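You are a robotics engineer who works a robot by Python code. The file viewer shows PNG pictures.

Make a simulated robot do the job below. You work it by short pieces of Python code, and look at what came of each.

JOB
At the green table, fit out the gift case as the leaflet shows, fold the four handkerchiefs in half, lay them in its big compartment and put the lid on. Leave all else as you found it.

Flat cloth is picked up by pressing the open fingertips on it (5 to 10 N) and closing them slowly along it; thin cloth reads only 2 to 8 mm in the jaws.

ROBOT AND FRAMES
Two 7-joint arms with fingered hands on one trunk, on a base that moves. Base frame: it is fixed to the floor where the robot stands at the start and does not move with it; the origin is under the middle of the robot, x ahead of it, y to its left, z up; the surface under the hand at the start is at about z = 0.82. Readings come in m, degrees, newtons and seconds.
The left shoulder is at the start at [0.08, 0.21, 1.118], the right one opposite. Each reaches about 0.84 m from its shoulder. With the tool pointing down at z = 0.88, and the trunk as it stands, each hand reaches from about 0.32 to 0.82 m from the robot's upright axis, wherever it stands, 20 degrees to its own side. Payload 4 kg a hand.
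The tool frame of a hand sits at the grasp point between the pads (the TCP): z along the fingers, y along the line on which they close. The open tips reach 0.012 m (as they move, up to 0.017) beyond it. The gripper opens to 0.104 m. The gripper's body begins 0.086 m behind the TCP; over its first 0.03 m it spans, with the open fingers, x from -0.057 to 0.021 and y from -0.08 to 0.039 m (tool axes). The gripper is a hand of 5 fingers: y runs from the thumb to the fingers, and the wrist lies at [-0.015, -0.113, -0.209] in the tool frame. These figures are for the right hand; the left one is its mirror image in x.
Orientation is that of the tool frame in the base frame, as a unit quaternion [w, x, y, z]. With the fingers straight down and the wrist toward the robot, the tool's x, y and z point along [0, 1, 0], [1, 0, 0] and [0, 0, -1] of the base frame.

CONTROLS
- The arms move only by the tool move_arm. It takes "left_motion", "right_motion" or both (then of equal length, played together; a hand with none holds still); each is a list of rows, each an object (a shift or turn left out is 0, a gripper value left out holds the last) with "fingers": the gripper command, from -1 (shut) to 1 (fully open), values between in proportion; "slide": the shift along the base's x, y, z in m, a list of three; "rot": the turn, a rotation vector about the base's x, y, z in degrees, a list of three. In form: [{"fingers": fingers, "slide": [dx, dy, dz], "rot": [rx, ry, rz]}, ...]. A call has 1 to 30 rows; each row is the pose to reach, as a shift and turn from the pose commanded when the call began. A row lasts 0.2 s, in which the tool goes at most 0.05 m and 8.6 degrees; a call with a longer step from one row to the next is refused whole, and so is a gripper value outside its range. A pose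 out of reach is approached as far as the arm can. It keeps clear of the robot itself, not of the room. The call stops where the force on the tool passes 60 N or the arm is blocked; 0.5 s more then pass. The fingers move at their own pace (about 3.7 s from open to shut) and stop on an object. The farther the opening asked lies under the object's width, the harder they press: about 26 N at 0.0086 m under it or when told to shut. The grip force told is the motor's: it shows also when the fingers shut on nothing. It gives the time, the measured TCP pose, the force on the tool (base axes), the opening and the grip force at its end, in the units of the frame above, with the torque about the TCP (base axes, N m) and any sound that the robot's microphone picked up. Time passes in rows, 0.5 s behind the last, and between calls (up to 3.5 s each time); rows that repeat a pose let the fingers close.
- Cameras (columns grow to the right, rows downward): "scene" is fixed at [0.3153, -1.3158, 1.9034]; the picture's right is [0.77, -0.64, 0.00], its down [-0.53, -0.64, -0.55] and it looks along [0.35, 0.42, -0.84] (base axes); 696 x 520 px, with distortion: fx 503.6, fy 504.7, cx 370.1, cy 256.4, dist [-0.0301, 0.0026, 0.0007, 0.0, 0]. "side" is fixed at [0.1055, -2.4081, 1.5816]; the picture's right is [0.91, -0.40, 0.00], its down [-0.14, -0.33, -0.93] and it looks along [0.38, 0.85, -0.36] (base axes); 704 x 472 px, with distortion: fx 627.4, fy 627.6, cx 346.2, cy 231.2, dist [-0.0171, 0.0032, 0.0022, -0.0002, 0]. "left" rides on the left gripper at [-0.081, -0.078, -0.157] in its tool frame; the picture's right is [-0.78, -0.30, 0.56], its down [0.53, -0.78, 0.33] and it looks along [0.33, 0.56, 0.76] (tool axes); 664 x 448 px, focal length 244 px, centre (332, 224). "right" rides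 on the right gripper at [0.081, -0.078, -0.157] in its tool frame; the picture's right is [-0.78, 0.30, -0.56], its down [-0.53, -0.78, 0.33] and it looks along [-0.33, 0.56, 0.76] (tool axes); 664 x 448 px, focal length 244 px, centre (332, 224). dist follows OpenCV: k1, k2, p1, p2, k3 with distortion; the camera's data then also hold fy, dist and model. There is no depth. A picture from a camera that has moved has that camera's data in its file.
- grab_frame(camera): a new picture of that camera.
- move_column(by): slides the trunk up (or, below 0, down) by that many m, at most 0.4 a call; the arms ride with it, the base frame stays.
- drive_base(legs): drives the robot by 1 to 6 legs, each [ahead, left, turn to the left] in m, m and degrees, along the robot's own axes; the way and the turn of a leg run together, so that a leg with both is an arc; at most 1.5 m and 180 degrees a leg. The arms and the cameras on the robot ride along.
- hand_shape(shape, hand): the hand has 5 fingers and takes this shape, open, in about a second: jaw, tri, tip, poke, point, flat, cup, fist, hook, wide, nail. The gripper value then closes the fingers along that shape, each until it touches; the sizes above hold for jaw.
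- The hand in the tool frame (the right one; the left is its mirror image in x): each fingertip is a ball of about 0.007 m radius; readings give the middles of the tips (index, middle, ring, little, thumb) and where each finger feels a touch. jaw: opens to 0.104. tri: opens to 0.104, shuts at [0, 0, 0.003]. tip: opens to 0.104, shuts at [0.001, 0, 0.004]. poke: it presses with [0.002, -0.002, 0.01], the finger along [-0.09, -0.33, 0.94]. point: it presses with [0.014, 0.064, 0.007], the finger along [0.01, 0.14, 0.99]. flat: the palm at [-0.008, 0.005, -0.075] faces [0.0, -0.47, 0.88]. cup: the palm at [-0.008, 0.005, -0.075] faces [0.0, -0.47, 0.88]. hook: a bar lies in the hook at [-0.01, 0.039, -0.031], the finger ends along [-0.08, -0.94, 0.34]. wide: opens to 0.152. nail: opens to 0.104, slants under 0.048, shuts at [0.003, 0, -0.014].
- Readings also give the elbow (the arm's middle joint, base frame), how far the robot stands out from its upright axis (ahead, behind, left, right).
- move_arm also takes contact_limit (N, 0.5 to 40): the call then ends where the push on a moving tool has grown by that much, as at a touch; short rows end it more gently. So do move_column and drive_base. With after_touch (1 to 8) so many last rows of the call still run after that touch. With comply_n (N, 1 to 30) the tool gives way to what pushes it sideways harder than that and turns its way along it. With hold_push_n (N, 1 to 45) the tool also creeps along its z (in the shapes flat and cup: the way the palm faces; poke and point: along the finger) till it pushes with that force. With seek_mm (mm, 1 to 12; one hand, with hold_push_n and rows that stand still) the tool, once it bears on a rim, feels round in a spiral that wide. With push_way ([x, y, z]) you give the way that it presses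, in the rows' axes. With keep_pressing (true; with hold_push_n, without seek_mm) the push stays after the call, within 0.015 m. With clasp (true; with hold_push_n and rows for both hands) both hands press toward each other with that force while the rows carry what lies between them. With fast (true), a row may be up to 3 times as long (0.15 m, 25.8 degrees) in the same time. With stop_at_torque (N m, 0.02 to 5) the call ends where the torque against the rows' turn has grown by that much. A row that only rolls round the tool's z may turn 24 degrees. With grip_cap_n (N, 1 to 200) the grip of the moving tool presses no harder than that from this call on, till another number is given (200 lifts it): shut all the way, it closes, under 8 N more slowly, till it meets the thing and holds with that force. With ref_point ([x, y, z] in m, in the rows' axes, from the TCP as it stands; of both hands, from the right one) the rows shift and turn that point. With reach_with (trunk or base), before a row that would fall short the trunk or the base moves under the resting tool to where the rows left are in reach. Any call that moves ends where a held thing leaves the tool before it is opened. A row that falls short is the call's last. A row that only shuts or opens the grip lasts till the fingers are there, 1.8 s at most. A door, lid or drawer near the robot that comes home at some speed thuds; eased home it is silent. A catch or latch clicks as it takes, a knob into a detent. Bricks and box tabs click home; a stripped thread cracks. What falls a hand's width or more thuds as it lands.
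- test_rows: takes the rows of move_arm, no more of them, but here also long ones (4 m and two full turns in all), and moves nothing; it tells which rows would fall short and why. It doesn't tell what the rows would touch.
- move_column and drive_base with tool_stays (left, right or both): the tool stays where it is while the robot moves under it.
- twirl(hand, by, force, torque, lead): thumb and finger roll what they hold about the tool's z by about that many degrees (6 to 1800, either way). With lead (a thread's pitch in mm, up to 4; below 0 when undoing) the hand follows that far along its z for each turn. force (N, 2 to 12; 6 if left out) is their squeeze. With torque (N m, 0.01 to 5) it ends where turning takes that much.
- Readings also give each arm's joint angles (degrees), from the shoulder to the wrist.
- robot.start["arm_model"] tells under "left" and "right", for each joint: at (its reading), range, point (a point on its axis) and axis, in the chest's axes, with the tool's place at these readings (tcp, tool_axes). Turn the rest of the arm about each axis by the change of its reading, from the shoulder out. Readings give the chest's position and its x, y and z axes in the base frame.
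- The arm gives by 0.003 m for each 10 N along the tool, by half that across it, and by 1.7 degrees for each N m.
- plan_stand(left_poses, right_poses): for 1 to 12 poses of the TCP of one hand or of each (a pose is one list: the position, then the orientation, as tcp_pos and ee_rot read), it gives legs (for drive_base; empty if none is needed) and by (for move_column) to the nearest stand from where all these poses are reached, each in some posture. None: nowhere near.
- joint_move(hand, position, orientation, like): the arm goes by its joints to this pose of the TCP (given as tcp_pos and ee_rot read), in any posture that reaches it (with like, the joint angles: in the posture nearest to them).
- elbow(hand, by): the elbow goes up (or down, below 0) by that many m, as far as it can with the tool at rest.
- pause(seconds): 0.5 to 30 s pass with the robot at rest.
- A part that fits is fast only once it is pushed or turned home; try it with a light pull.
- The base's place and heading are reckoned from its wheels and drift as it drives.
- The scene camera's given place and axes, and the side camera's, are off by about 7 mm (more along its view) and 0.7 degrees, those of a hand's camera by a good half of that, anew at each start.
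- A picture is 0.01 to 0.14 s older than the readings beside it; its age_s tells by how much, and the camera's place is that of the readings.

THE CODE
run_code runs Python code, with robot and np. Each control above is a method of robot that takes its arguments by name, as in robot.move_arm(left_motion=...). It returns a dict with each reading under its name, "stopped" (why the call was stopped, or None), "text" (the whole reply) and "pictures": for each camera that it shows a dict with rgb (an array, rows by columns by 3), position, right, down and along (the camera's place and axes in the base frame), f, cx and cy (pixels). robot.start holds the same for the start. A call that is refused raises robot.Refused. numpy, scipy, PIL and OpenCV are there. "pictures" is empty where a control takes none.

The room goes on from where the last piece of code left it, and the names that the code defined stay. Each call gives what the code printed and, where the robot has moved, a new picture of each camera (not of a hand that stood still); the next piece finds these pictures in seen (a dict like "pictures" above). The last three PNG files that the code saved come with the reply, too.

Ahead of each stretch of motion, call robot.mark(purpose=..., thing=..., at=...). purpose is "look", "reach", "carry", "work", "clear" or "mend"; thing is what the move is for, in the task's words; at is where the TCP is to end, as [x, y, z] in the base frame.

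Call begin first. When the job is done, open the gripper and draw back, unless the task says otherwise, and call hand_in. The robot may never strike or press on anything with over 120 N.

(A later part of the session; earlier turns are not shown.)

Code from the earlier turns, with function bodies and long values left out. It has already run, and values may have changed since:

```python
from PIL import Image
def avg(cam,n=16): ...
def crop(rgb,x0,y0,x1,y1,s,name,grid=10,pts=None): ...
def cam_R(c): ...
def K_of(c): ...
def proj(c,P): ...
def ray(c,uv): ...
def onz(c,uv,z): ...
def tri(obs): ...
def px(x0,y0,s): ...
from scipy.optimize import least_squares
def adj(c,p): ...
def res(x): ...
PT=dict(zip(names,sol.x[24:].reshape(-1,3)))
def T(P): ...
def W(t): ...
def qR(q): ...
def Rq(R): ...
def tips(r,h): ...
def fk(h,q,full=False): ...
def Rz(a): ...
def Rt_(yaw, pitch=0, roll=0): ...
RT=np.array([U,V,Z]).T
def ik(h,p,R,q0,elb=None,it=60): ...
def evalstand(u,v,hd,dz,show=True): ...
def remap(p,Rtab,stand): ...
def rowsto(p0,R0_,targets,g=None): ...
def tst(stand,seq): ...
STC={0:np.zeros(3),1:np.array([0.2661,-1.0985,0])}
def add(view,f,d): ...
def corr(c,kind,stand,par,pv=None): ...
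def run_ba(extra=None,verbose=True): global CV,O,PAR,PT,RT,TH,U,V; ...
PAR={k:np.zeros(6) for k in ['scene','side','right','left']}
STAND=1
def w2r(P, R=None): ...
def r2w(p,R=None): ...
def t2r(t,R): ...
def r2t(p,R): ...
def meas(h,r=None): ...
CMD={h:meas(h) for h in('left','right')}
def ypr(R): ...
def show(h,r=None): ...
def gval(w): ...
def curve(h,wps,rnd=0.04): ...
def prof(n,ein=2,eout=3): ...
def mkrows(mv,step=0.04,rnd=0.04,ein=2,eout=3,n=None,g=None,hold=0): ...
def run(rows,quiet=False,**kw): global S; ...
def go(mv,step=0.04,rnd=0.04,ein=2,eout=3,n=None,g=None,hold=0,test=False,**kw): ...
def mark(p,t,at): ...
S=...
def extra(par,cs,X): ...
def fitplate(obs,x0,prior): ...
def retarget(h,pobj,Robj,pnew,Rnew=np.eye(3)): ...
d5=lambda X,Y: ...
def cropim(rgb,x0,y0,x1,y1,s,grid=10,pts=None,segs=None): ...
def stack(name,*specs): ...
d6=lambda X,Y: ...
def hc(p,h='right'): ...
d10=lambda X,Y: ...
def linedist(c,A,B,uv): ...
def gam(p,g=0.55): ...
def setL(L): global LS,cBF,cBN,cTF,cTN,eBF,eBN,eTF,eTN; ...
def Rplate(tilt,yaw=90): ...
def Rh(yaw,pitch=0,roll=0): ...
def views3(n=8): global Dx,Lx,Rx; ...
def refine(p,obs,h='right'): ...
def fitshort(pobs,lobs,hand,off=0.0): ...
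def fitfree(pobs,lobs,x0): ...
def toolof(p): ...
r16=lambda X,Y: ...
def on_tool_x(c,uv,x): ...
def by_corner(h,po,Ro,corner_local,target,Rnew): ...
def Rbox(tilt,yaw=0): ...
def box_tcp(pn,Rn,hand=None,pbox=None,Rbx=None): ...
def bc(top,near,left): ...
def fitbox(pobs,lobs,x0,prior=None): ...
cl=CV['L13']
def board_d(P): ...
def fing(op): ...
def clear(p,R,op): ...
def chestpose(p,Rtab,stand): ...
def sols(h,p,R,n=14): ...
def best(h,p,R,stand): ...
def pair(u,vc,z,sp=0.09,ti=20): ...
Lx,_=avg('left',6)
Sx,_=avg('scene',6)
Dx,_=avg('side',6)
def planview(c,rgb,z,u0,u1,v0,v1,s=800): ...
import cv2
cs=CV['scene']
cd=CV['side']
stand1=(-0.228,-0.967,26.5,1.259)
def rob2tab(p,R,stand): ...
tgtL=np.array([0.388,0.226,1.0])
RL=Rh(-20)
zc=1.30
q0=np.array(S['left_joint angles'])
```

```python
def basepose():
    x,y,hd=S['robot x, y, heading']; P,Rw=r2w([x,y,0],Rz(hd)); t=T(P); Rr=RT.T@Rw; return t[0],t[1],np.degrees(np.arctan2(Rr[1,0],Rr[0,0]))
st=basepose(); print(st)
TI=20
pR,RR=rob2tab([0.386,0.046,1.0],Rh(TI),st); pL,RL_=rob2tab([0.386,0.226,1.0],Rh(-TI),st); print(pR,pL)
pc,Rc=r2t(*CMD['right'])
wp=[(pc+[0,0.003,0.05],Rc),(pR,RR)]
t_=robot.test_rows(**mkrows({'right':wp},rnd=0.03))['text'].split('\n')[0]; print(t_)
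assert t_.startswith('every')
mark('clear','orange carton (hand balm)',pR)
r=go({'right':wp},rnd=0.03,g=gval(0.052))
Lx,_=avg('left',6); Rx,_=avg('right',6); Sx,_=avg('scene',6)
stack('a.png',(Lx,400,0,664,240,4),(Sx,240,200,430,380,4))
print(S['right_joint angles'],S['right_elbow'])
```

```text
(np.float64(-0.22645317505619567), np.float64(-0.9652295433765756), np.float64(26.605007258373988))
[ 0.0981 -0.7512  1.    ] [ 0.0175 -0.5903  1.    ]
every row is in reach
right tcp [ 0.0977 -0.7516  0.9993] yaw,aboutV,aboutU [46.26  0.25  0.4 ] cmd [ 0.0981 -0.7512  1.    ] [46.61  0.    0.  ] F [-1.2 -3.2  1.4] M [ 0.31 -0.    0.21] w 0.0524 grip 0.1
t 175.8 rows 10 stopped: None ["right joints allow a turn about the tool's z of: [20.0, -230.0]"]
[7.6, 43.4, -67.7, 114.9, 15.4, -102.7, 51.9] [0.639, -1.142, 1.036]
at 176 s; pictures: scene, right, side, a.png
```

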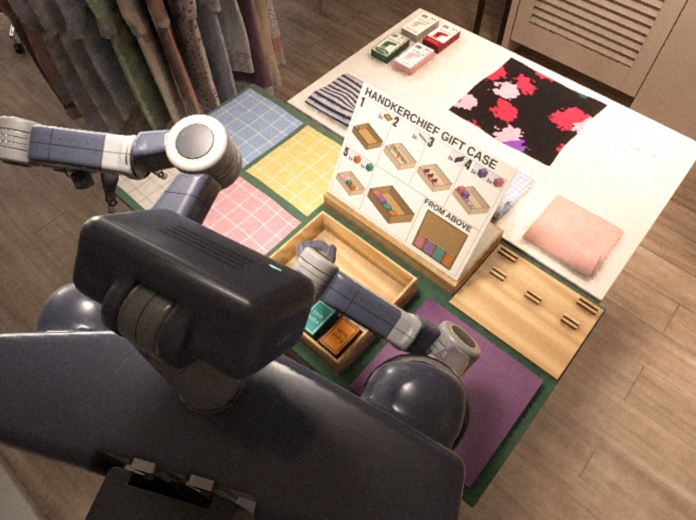

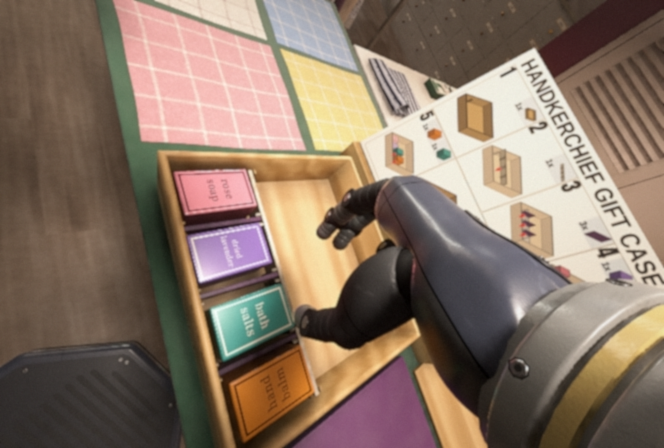

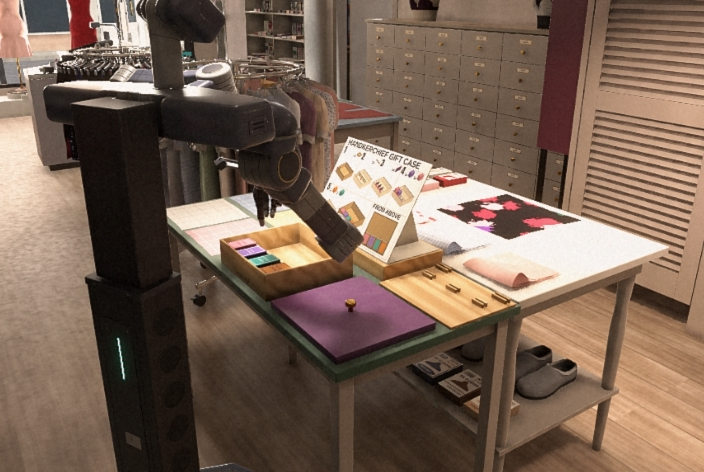

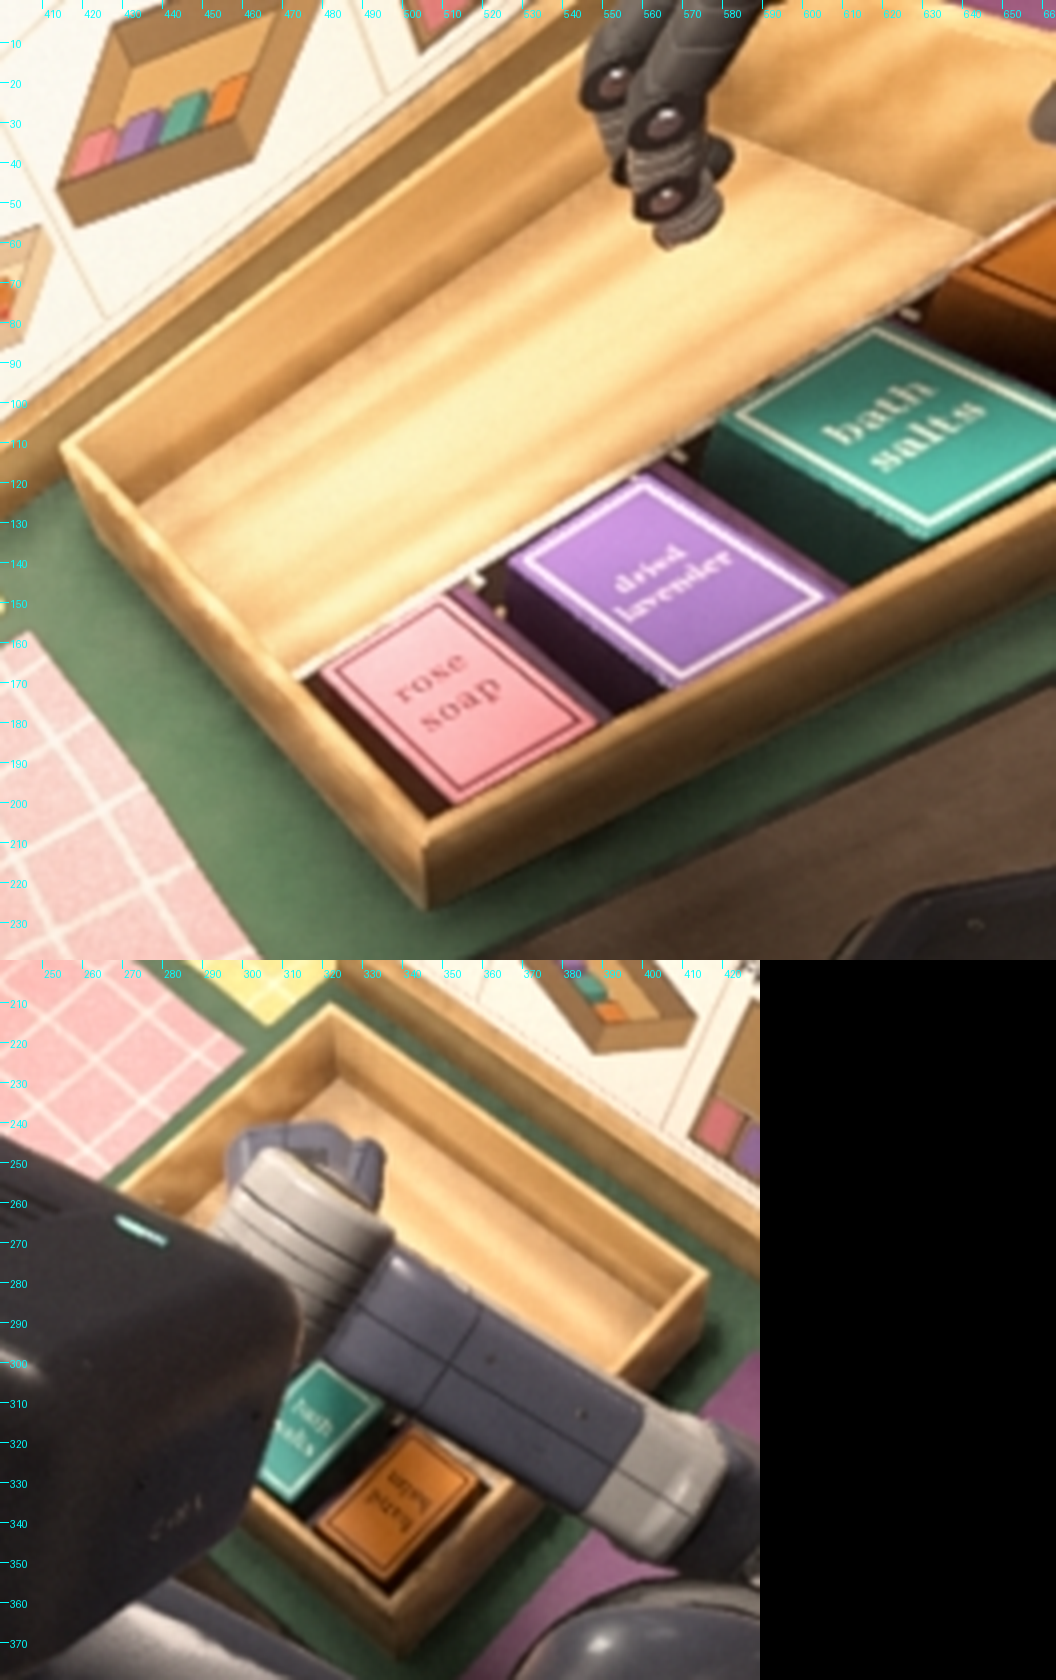

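```python
RxC=Rx; crC=hc(Rx); LxC=Lx
crop(Rx,150,140,340,448,5,'a.png',grid=20)
```

```text
at 176 s; pictures: a.png
```

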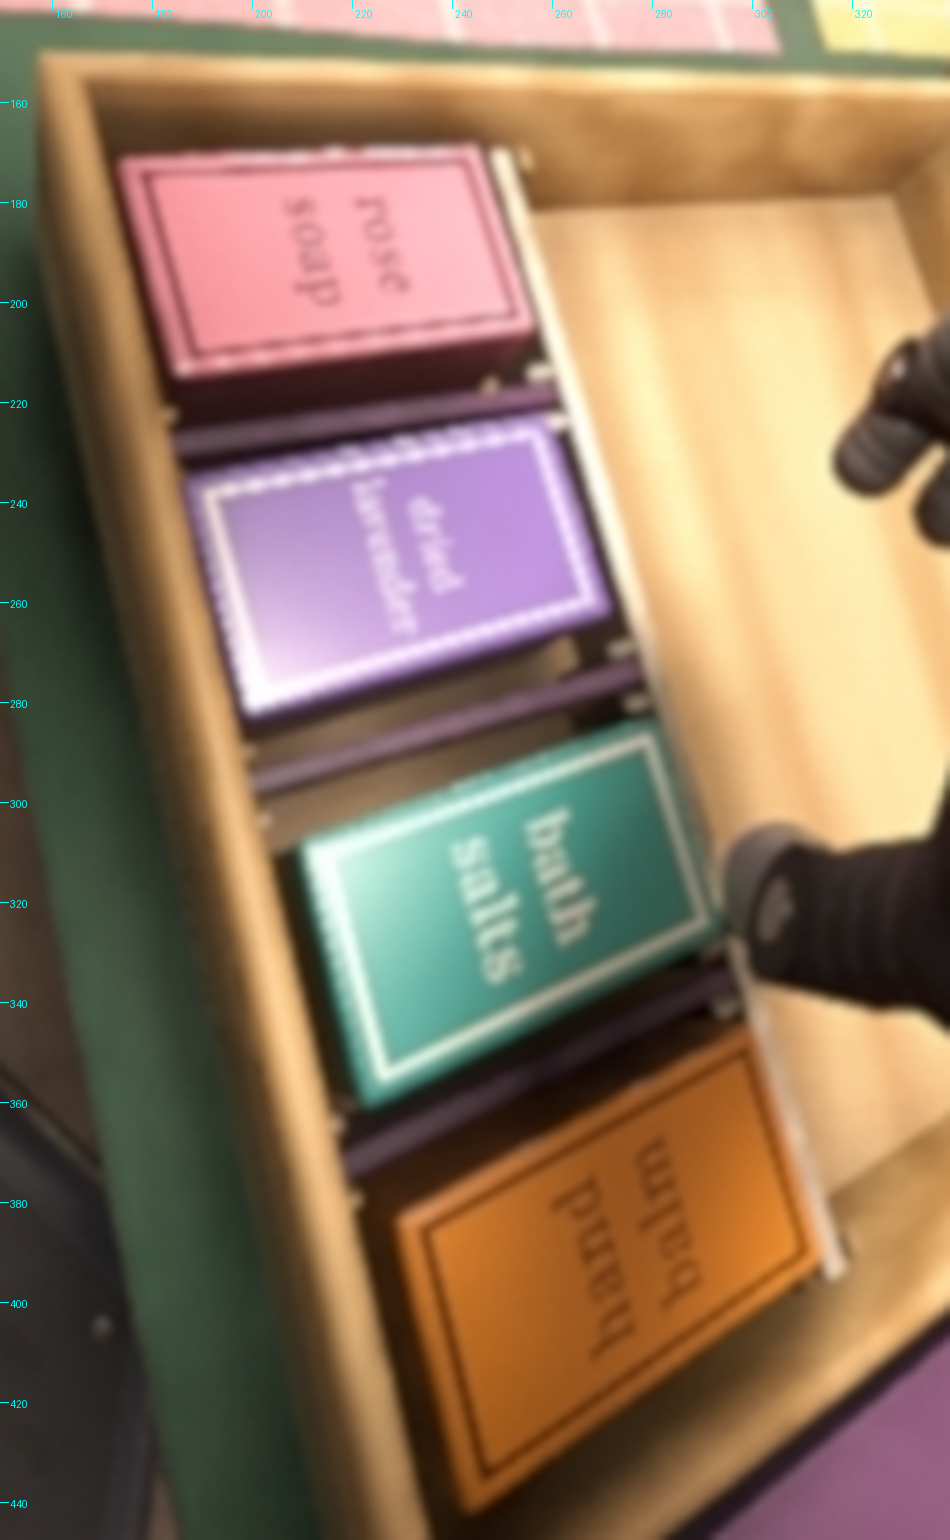

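```python
a=px(150,140,5); b=px(400,0,4)
for n,ur,ul in [('p',(145,175),(462,784)),('p',(462,160),(337,671)),('p',(517,316),(442,603)),('p',(192,358),(582,719)),('v',(208,492),(683,676)),('v',(538,428),(527,560)),('v',(590,600),(643,484)),('v',(258,703),(820,596)),('t',(315,852),(930,524)),('t',(645,738),(738,413)),('t',(705,915),(875,333))]:
    P,e=tri([(crC,a(*ur)),(cl,b(*ul))]); print(n,T(P),e)
p_,R_=t2r(pL,RL_)
mark('reach','white handkerchief',pL)
S=robot.joint_move(hand='left',position=list(map(float,p_)),orientation=Rq(R_),like=[14,10,4,127,20,-108,-28])
CMD['left']=(p_,R_); show('left'); print(S['stopped'],S['time'],S['left_joint angles'],S['left_elbow'])
S=robot.hand_shape(shape='tri',hand='left'); print(S['time'],S['left_shape'],S['left_gripper_width'],S['stands out'])
```

```text
p [ 0.0374 -0.6087  0.8903] [array([ 0.5, -0.2]), array([0.3, 0.2])]
p [ 0.105  -0.6055  0.8885] [array([ 0.1, -0. ]), array([0., 0.])]
p [ 0.1067 -0.6479  0.8887] [array([-0.2,  0.1]), array([-0.1, -0.2])]
p [ 0.0379 -0.6498  0.8888] [array([ 0.3, -0.1]), array([0.2, 0.1])]
v [ 0.0344 -0.6787  0.8893] [array([-0.3,  0.1]), array([-0.2, -0.1])]
v [ 0.1031 -0.6767  0.8897] [array([-0.4,  0.2]), array([-0.3, -0.3])]
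v [ 0.1047 -0.7187  0.8886] [array([ 0.1, -0. ]), array([0.1, 0. ])]
v [ 0.0355 -0.7214  0.8875] [array([ 0.8, -0.4]), array([0.6, 0.3])]
t [ 0.0379 -0.752   0.8912] [array([ 0.4, -0.2]), array([0.3, 0.1])]
t [ 0.1079 -0.7522  0.8897] [array([ 0.5, -0.2]), array([0.3, 0.2])]
t [ 0.1082 -0.793   0.8894] [array([-0.7,  0.4]), array([-0.6, -0.4])]
left tcp [ 0.0168 -0.5884  1.    ] yaw,aboutV,aboutU [ 6.39 -0.02  0.16] cmd [ 0.0175 -0.5903  1.    ] [6.61 0.   0.  ] F [ 2.3 -0.2  1.9] M [-0.04  0.4   0.28] w 0.1036 grip 0.0
None 183.7 [86.7, 61.3, -91.2, 129.6, 54.1, -71.9, 19.5] [0.048, -0.669, 1.115]
184.6 tri 0.1021 [0.46, 0.27, 0.55, 0.33]
at 185 s; pictures: scene, left, side
```

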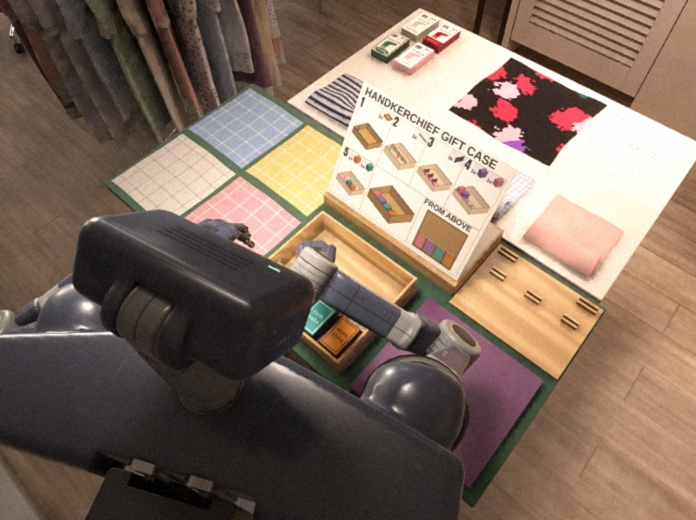

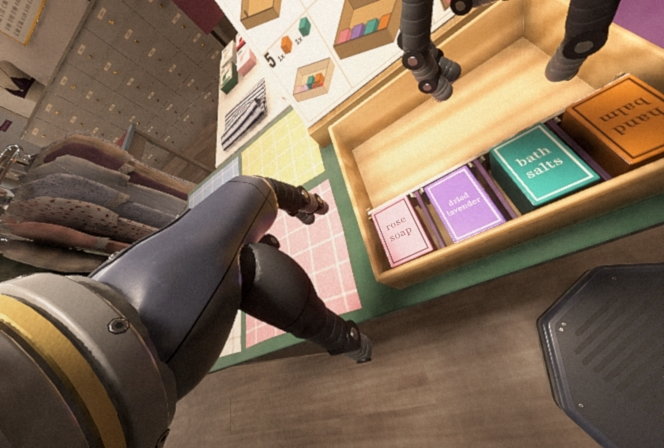

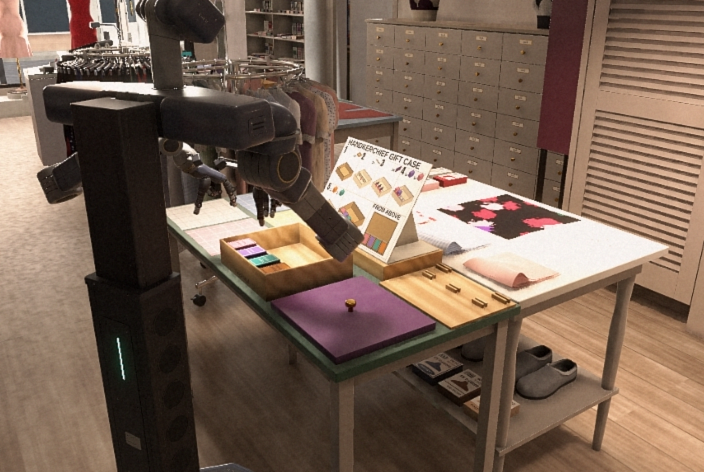

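```python
def leg_to(u,v,hd):
    u0,v0,h0=basepose(); th=np.radians(hd-h0); d=Rz(h0).T[:2,:2]@np.array([u-u0,v-v0])
    Vm=np.eye(2) if abs(th)<1e-6 else np.array([[np.sin(th),-(1-np.cos(th))],[1-np.cos(th),np.sin(th)]])/th
    al=np.linalg.solve(Vm,d); return [float(al[0]),float(al[1]),float(hd-h0)]
def drive(legs,**kw):
    global S
    S=robot.drive_base(legs=legs,**kw)
    for h in('left','right'): CMD[h]=meas(h); show(h)
    print('t',S['time'],S['stopped'],np.round(basepose(),4))
leg=leg_to(-0.245,-0.27,0); print(leg)
mark('reach','white handkerchief',[0.143,-0.134,1.0])
drive([leg])
views3(); Sx,_=avg('scene',6)
crop(Rx,0,0,664,448,2,'a.png',grid=20); crop(Lx,0,0,664,448,2,'b.png',grid=20)
```

```text
[0.14320080073263025, 0.6869985839911906, -26.605007258373988]
left tcp [ 0.1353 -0.0363  1.0002] yaw,aboutV,aboutU [-19.85   0.01   0.16] cmd [ 0.1353 -0.0363  1.0002] [-19.85   0.01   0.16] F [1.2 0.4 1.2] M [-0.12  0.28  0.15] w 0.1021 grip 0.1
right tcp [ 0.1356 -0.2173  0.9998] yaw,aboutV,aboutU [20.04  0.29  0.49] cmd [ 0.1356 -0.2173  0.9998] [20.04  0.29  0.49] F [-1.5 -0.1  1.9] M [ 0.09 -0.13  0.03] w 0.0524 grip 0.0
t 188.7 None [-0.2455 -0.26    0.405 ]
at 189 s; pictures: scene, right, left, side, a.png, b.png
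```

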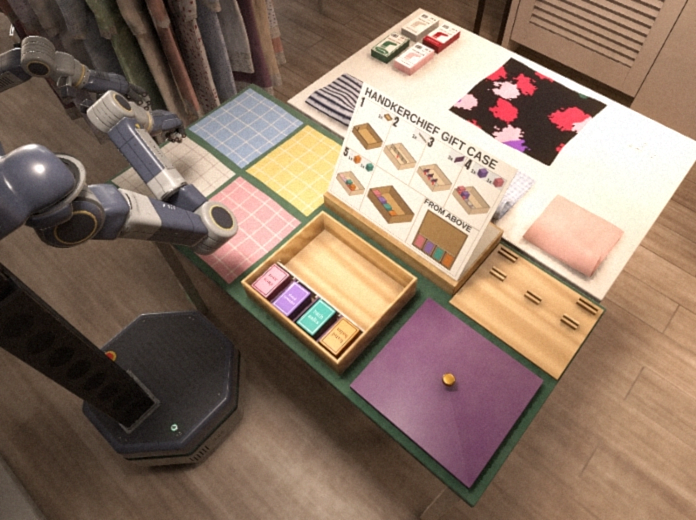

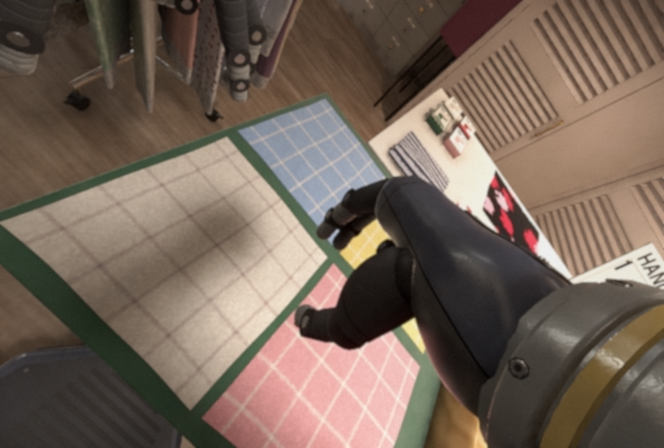

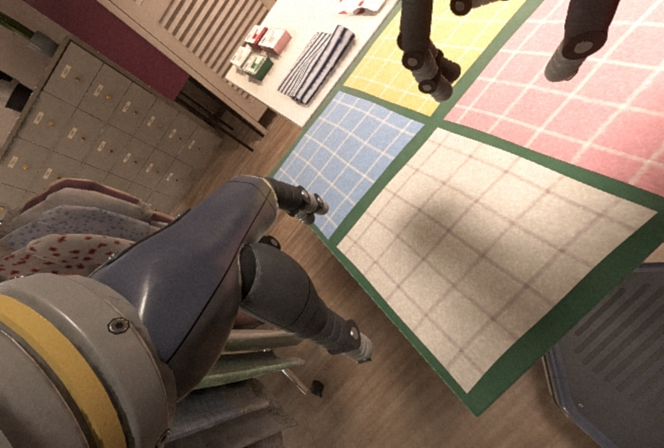

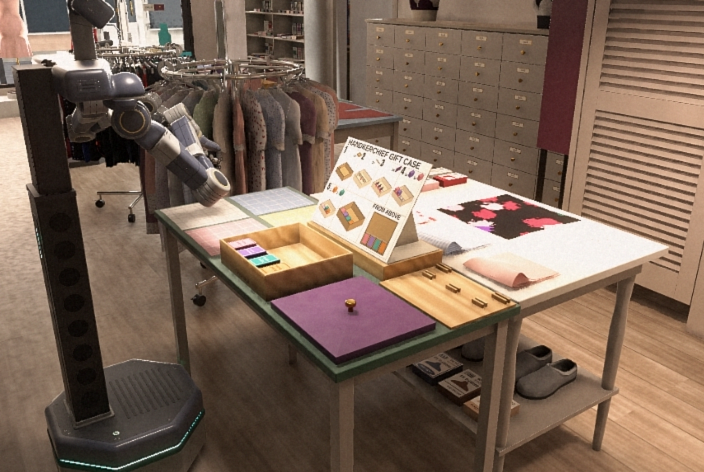

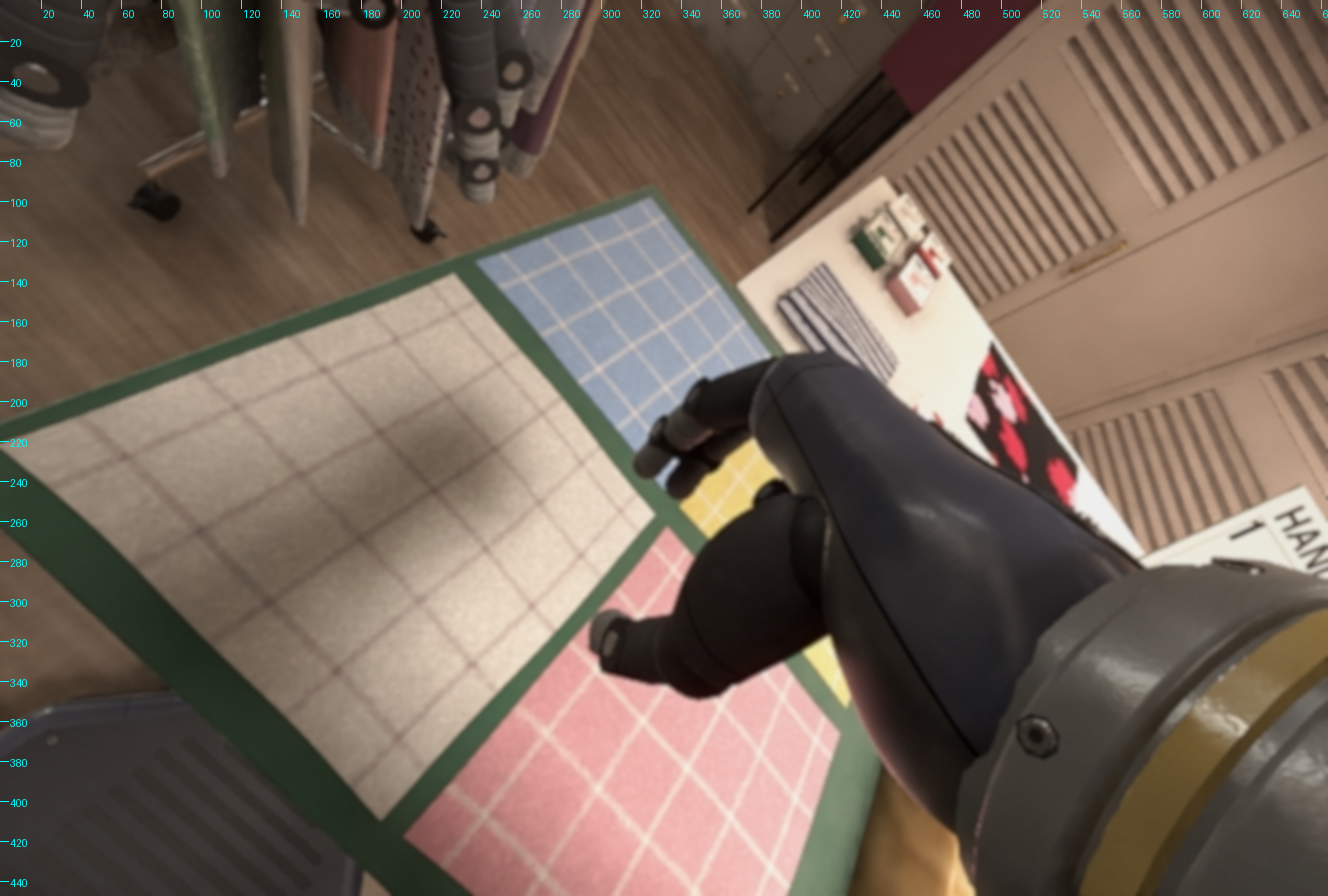

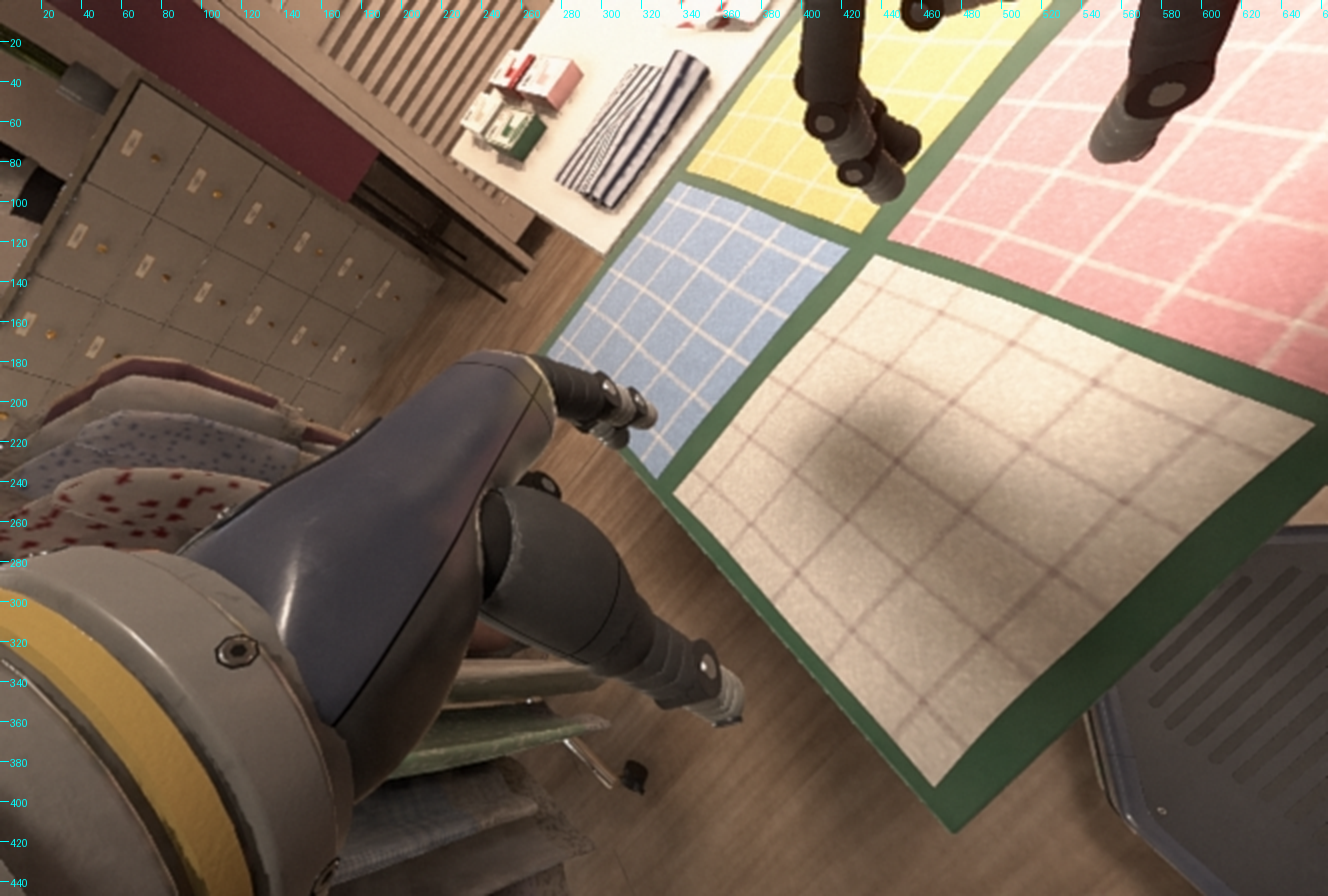

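```python
def restand(obs):
    """obs: list of (pic,hand,point name or table xyz,uv); refits the base drift for the present place"""
    global STAND
    old=STAND; n=max(k for k in STC)+1; c=np.r_[S['robot x, y, heading'][:2],0]
    x0=np.r_[(r2w(c)-c)[:2],PAR[old][2]]; STC[n]=c
    def res(x):
        PAR[n]=x
        return np.concatenate([proj(corr(p,h,n,PAR),PT[k] if isinstance(k,str) else W(k))[0]-uv for p,h,k,uv in obs])
    r0=res(x0); so=least_squares(res,x0,x_scale=[.001,.001,.001],loss='soft_l1'); PAR[n]=so.x; STAND=n
    print('drift',(RT.T@np.r_[so.x[:2]-x0[:2],0])[:2].round(4),np.degrees(so.x[2]-x0[2]).round(2),'rms',r0.std().round(2),so.fun.std().round(2),so.fun.round(1)); print('base',np.round(basepose(),4))
h2=px(0,0,2)
obs=[(Rx,'right',k,h2(*uv)) for k,uv in dict(w_fl=(455,273),w_fr=(656,514),w_nr=(381,821),p_nl=(404,836),p_fl=(667,527),p_fr=(840,735),b_nl=(475,261),b_fl=(651,196),tab_fl=(652,185)).items()]
obs+=[(Lx,'left',k,h2(*uv)) for k,uv in dict(w_nl=(934,787),w_fl=(673,493),w_fr=(875,254),w_nr=(1316,425),p_fl=(887,239),b_nr=(850,248),b_nl=(658,480),b_fr=(678,181),y_nl=(864,234),y_fl=(686,171),tab_nl=(953,834)).items()]
print(STC,{k:v for k,v in PAR.items() if isinstance(k,int)})
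restand(obs)
show('left'); show('right')
def plan(name,items,u0=-0.03,u1=0.58,v0=-0.56,v1=0.04,s=1000,z=0.822):
    from PIL import ImageDraw
    ims=[]
    for c,pic in items:
        im=Image.fromarray(planview(c,pic['rgb'],z,u0,u1,v0,v1,s)); d=ImageDraw.Draw(im)
        for u in np.arange(np.ceil(u0*20)/20,u1,0.05): y=(u1-u)*s; d.line([0,y,8,y],fill=(0,255,255)); d.text((10,y-5),'%.2f'%u,fill=(0,255,255))
        for v in np.arange(np.ceil(v0*20)/20,v1,0.05): x=(v1-v)*s; d.line([x,0,x,8],fill=(0,255,255)); d.text((x-12,10),'%.2f'%v,fill=(0,255,255))
        ims.append(im)
    o=Image.new('RGB',(sum(i.width for i in ims),ims[0].height)); x=0
    for i in ims: o.paste(i,(x,0)); x+=i.width
    o.save(name)
plan('a.png',[(hc(Lx,'left'),Lx),(hc(Rx),Rx)],s=1100); plan('b.png',[(cs,Sx)],s=1400)
for k in 'wbpy': print(k,[T(PT[k+'_'+c]).round(4).tolist() for c in('nl','fl','fr','nr') if k+'_'+c in PT])
```

```text
{0: array([0., 0., 0.]), 1: array([ 0.2661, -1.0985,  0.    ])} {1: array([0.0033, 0.0006, 0.0022])}
drift [-0.0014 -0.0042] 0.21 rms 1.7 0.8 [-0.2 -1.  -0.  -0.7 -0.1 -2.  -1.5 -2.2  0.2 -1.  -0.4 -1.1  0.7 -0.5  0.2  0.2  0.4 -0.2  0.4  0.3  0.4  0.3  0.8 -0.1  1.7 -0.6  0.9 -0.5  0.6  0.4 -0.3
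 -0.4  1.3  0.4 -0.9 -0.4  0.5  0.   0.6 -0.6]
base [-0.2469 -0.2642  0.6113]
left tcp [ 0.1332 -0.0391  1.0002] yaw,aboutV,aboutU [-19.64   0.01   0.16] cmd [ 0.1332 -0.0391  1.0002] [-19.64   0.01   0.16] F [1.2 0.4 1.2] M [-0.12  0.28  0.15] w 0.1021 grip 0.1
right tcp [ 0.1341 -0.2201  0.9998] yaw,aboutV,aboutU [20.24  0.29  0.49] cmd [ 0.1341 -0.2201  0.9998] [20.24  0.29  0.49] F [-1.5 -0.1  1.9] M [ 0.09 -0.13  0.03] w 0.0524 grip 0.0
w [[0.0177, -0.0087, 0.8217], [0.2689, -0.0108, 0.8219], [0.2681, -0.2614, 0.8218], [0.0162, -0.2589, 0.8218]]
b [[0.2925, -0.0086, 0.8217], [0.5442, -0.0108, 0.8219], [0.5402, -0.2606, 0.822], [0.2908, -0.258, 0.8218]]
p [[0.0176, -0.272, 0.822], [0.2688, -0.276, 0.8221], [0.2671, -0.5257, 0.822], [0.0163, -0.5233, 0.8217]]
y [[0.2921, -0.2729, 0.822], [0.5433, -0.2745, 0.8218], [0.2899, -0.5233, 0.8218]]
at 189 s; pictures: a.png, b.png
```

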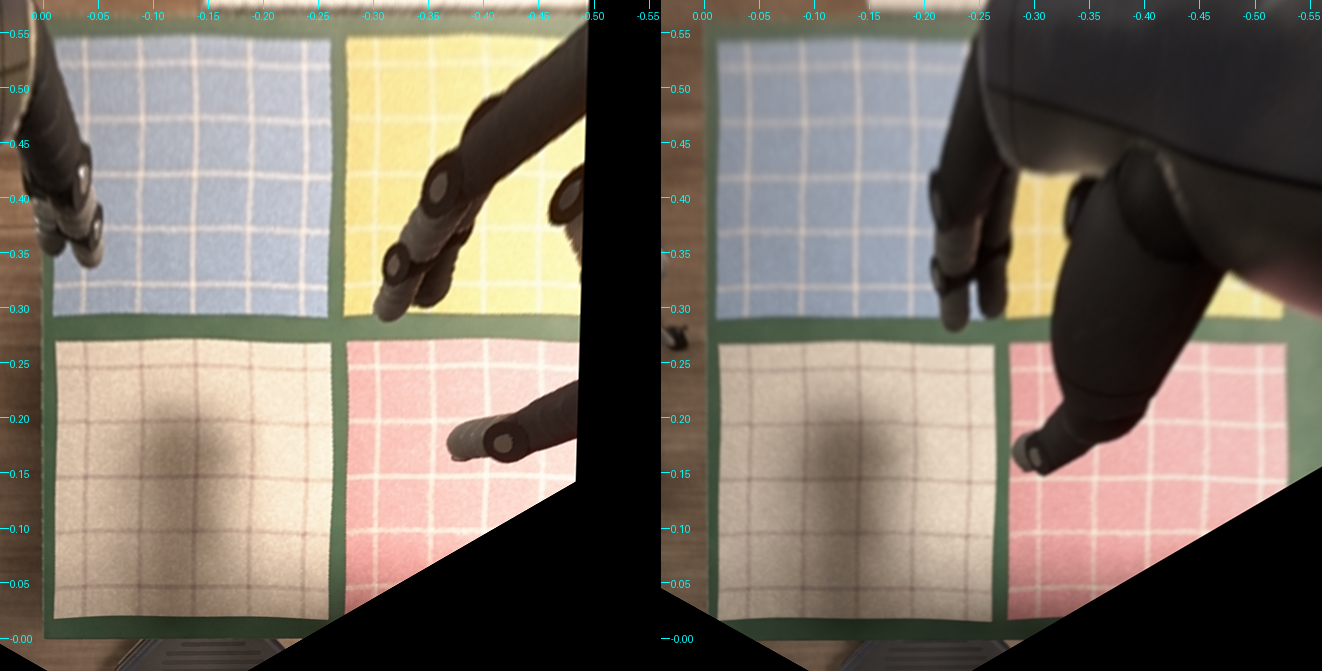

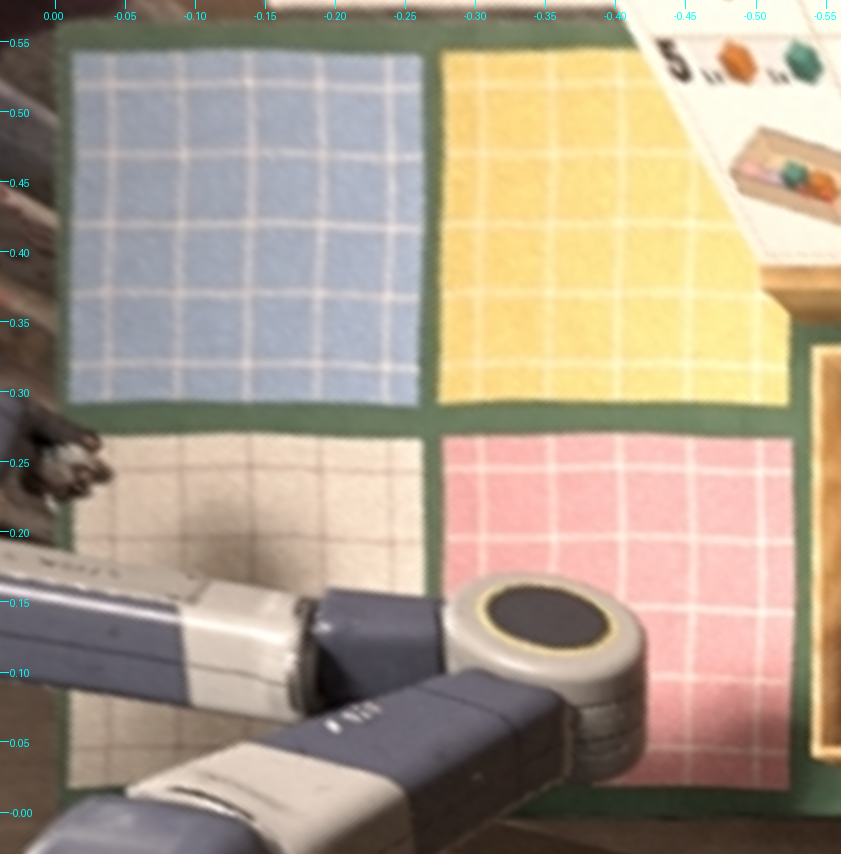

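```python
TI,RO=4,4
def duo(u,vc,z,sp=0.0975,pitch=0,ti=None,ro=None,du=0):
    ti=TI if ti is None else ti; ro=RO if ro is None else ro
    return {'left':(np.array([u+du,vc+sp,z]),Rh(-ti,pitch,-ro)),'right':(np.array([u-du,vc-sp,z]),Rh(ti,pitch,ro))}
def path(*ds): return {h:[d_[h] for d_ in ds] for h in('left','right')}
def test(mv,**k):
    t=robot.test_rows(**mkrows(mv,**k))['text'].split('\n'); print([l for l in t if 'fingertips' not in l and not l.startswith(('time','left_','right_','trunk travel','robot x','stands out','chest '))]); return t[0].startswith('every')
test(path(duo(.143,-.135,.88),duo(.143,-.135,.832),duo(.143,-.135,.96),duo(.25,-.135,.836)),rnd=0.001)
test(path(duo(.25,-.135,.9),duo(.417,-.135,.88),duo(.417,-.135,.832),duo(.417,-.135,.96),duo(.31,-.135,.836)),rnd=0.001,step=0.048)
```

```text
['every row is in reach']
['every row is in reach']
at 189 s; pictures: scene, side
```

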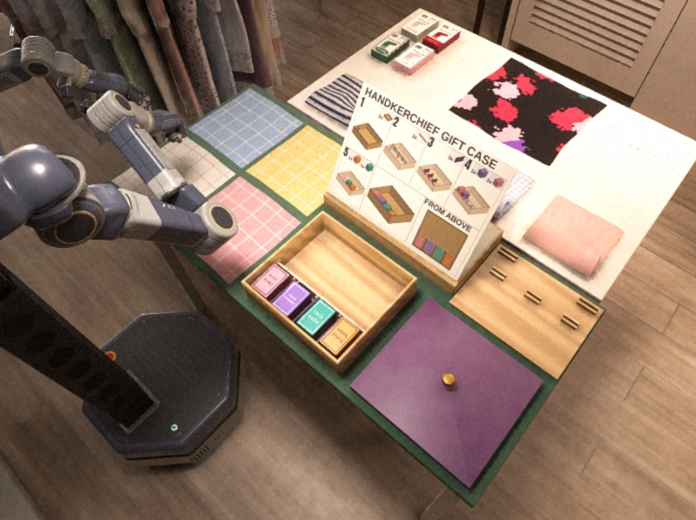

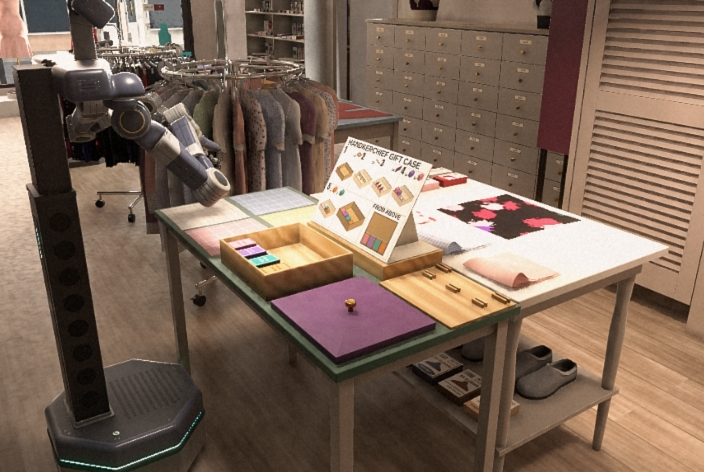

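```python
mark('reach','white handkerchief',[0.143,-0.135,0.833])
r=go(path(duo(.143,-.135,.885),duo(.143,-.135,.838)),step=0.03,rnd=0.02,ein=2,eout=3,g=gval(0.052))
still=lambda n,g=None:{h+'_motion':[({} if g is None else {'fingers':g})|{'slide':[0,0,0]} for i in range(n)] for h in('left','right')}
r=run(still(5),hold_push_n=7,grip_cap_n=14)
print(np.array(S['left_fingertips']),np.array(S['right_fingertips']))
views3()
stack('a.png',(Rx,0,0,500,448,2),(Lx,164,0,664,448,2))
```

```text
left tcp [ 0.1435 -0.0377  0.8383] yaw,aboutV,aboutU [-4.06  0.09 -3.97] cmd [ 0.143  -0.0375  0.838 ] [-4.  0. -4.] F [ 0.3 -0.5  2.6] M [0.14 0.39 0.17] w 0.0514 grip 0.0
right tcp [ 0.1432 -0.2317  0.8377] yaw,aboutV,aboutU [4.33 0.12 3.85] cmd [ 0.143  -0.2325  0.838 ] [4. 0. 4.] F [-1.3 -1.8  2.5] M [0.3  0.08 0.18] w 0.0524 grip 0.0
t 191.4 rows 8 stopped: None ["left joints allow a turn about the tool's z of: [30.0, -100.0]", "right joints allow a turn about the tool's z of: [60.0, -230.0]"]
left tcp [ 0.1435 -0.0377  0.8337] yaw,aboutV,aboutU [-4.06  0.09 -3.97] cmd [ 0.1435 -0.0377  0.8337] [-4.06  0.09 -3.97] F [ 0.4 -0.5  3.6] M [0.11 0.42 0.18] w 0.0514 grip 0.0
right tcp [ 0.143  -0.2305  0.8329] yaw,aboutV,aboutU [4.33 0.03 3.92] cmd [ 0.143  -0.2305  0.8329] [4.33 0.03 3.92] F [-0.8 -1.2  6.2] M [0.1  0.38 0.17] w 0.0524 grip 0.1
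t 192.7 rows 5 stopped: None ["left joints allow a turn about the tool's z of: [30.0, -100.0]", "right joints allow a turn about the tool's z of: [60.0, -230.0]"]
[[-0.0089  0.0335  0.004 ]
 [ 0.0088  0.0331  0.0041]
 [ 0.0246 -0.0068 -0.0548]
 [ 0.0375 -0.0077 -0.0622]
 [ 0.0004 -0.034   0.0028]] [[ 0.0094  0.0335  0.0045]
 [-0.0082  0.0332  0.0039]
 [-0.0247 -0.0065 -0.0556]
 [-0.0367 -0.0083 -0.0614]
 [ 0.0001 -0.0337  0.0032]]
at 193 s; pictures: scene, right, left, side, a.png
```

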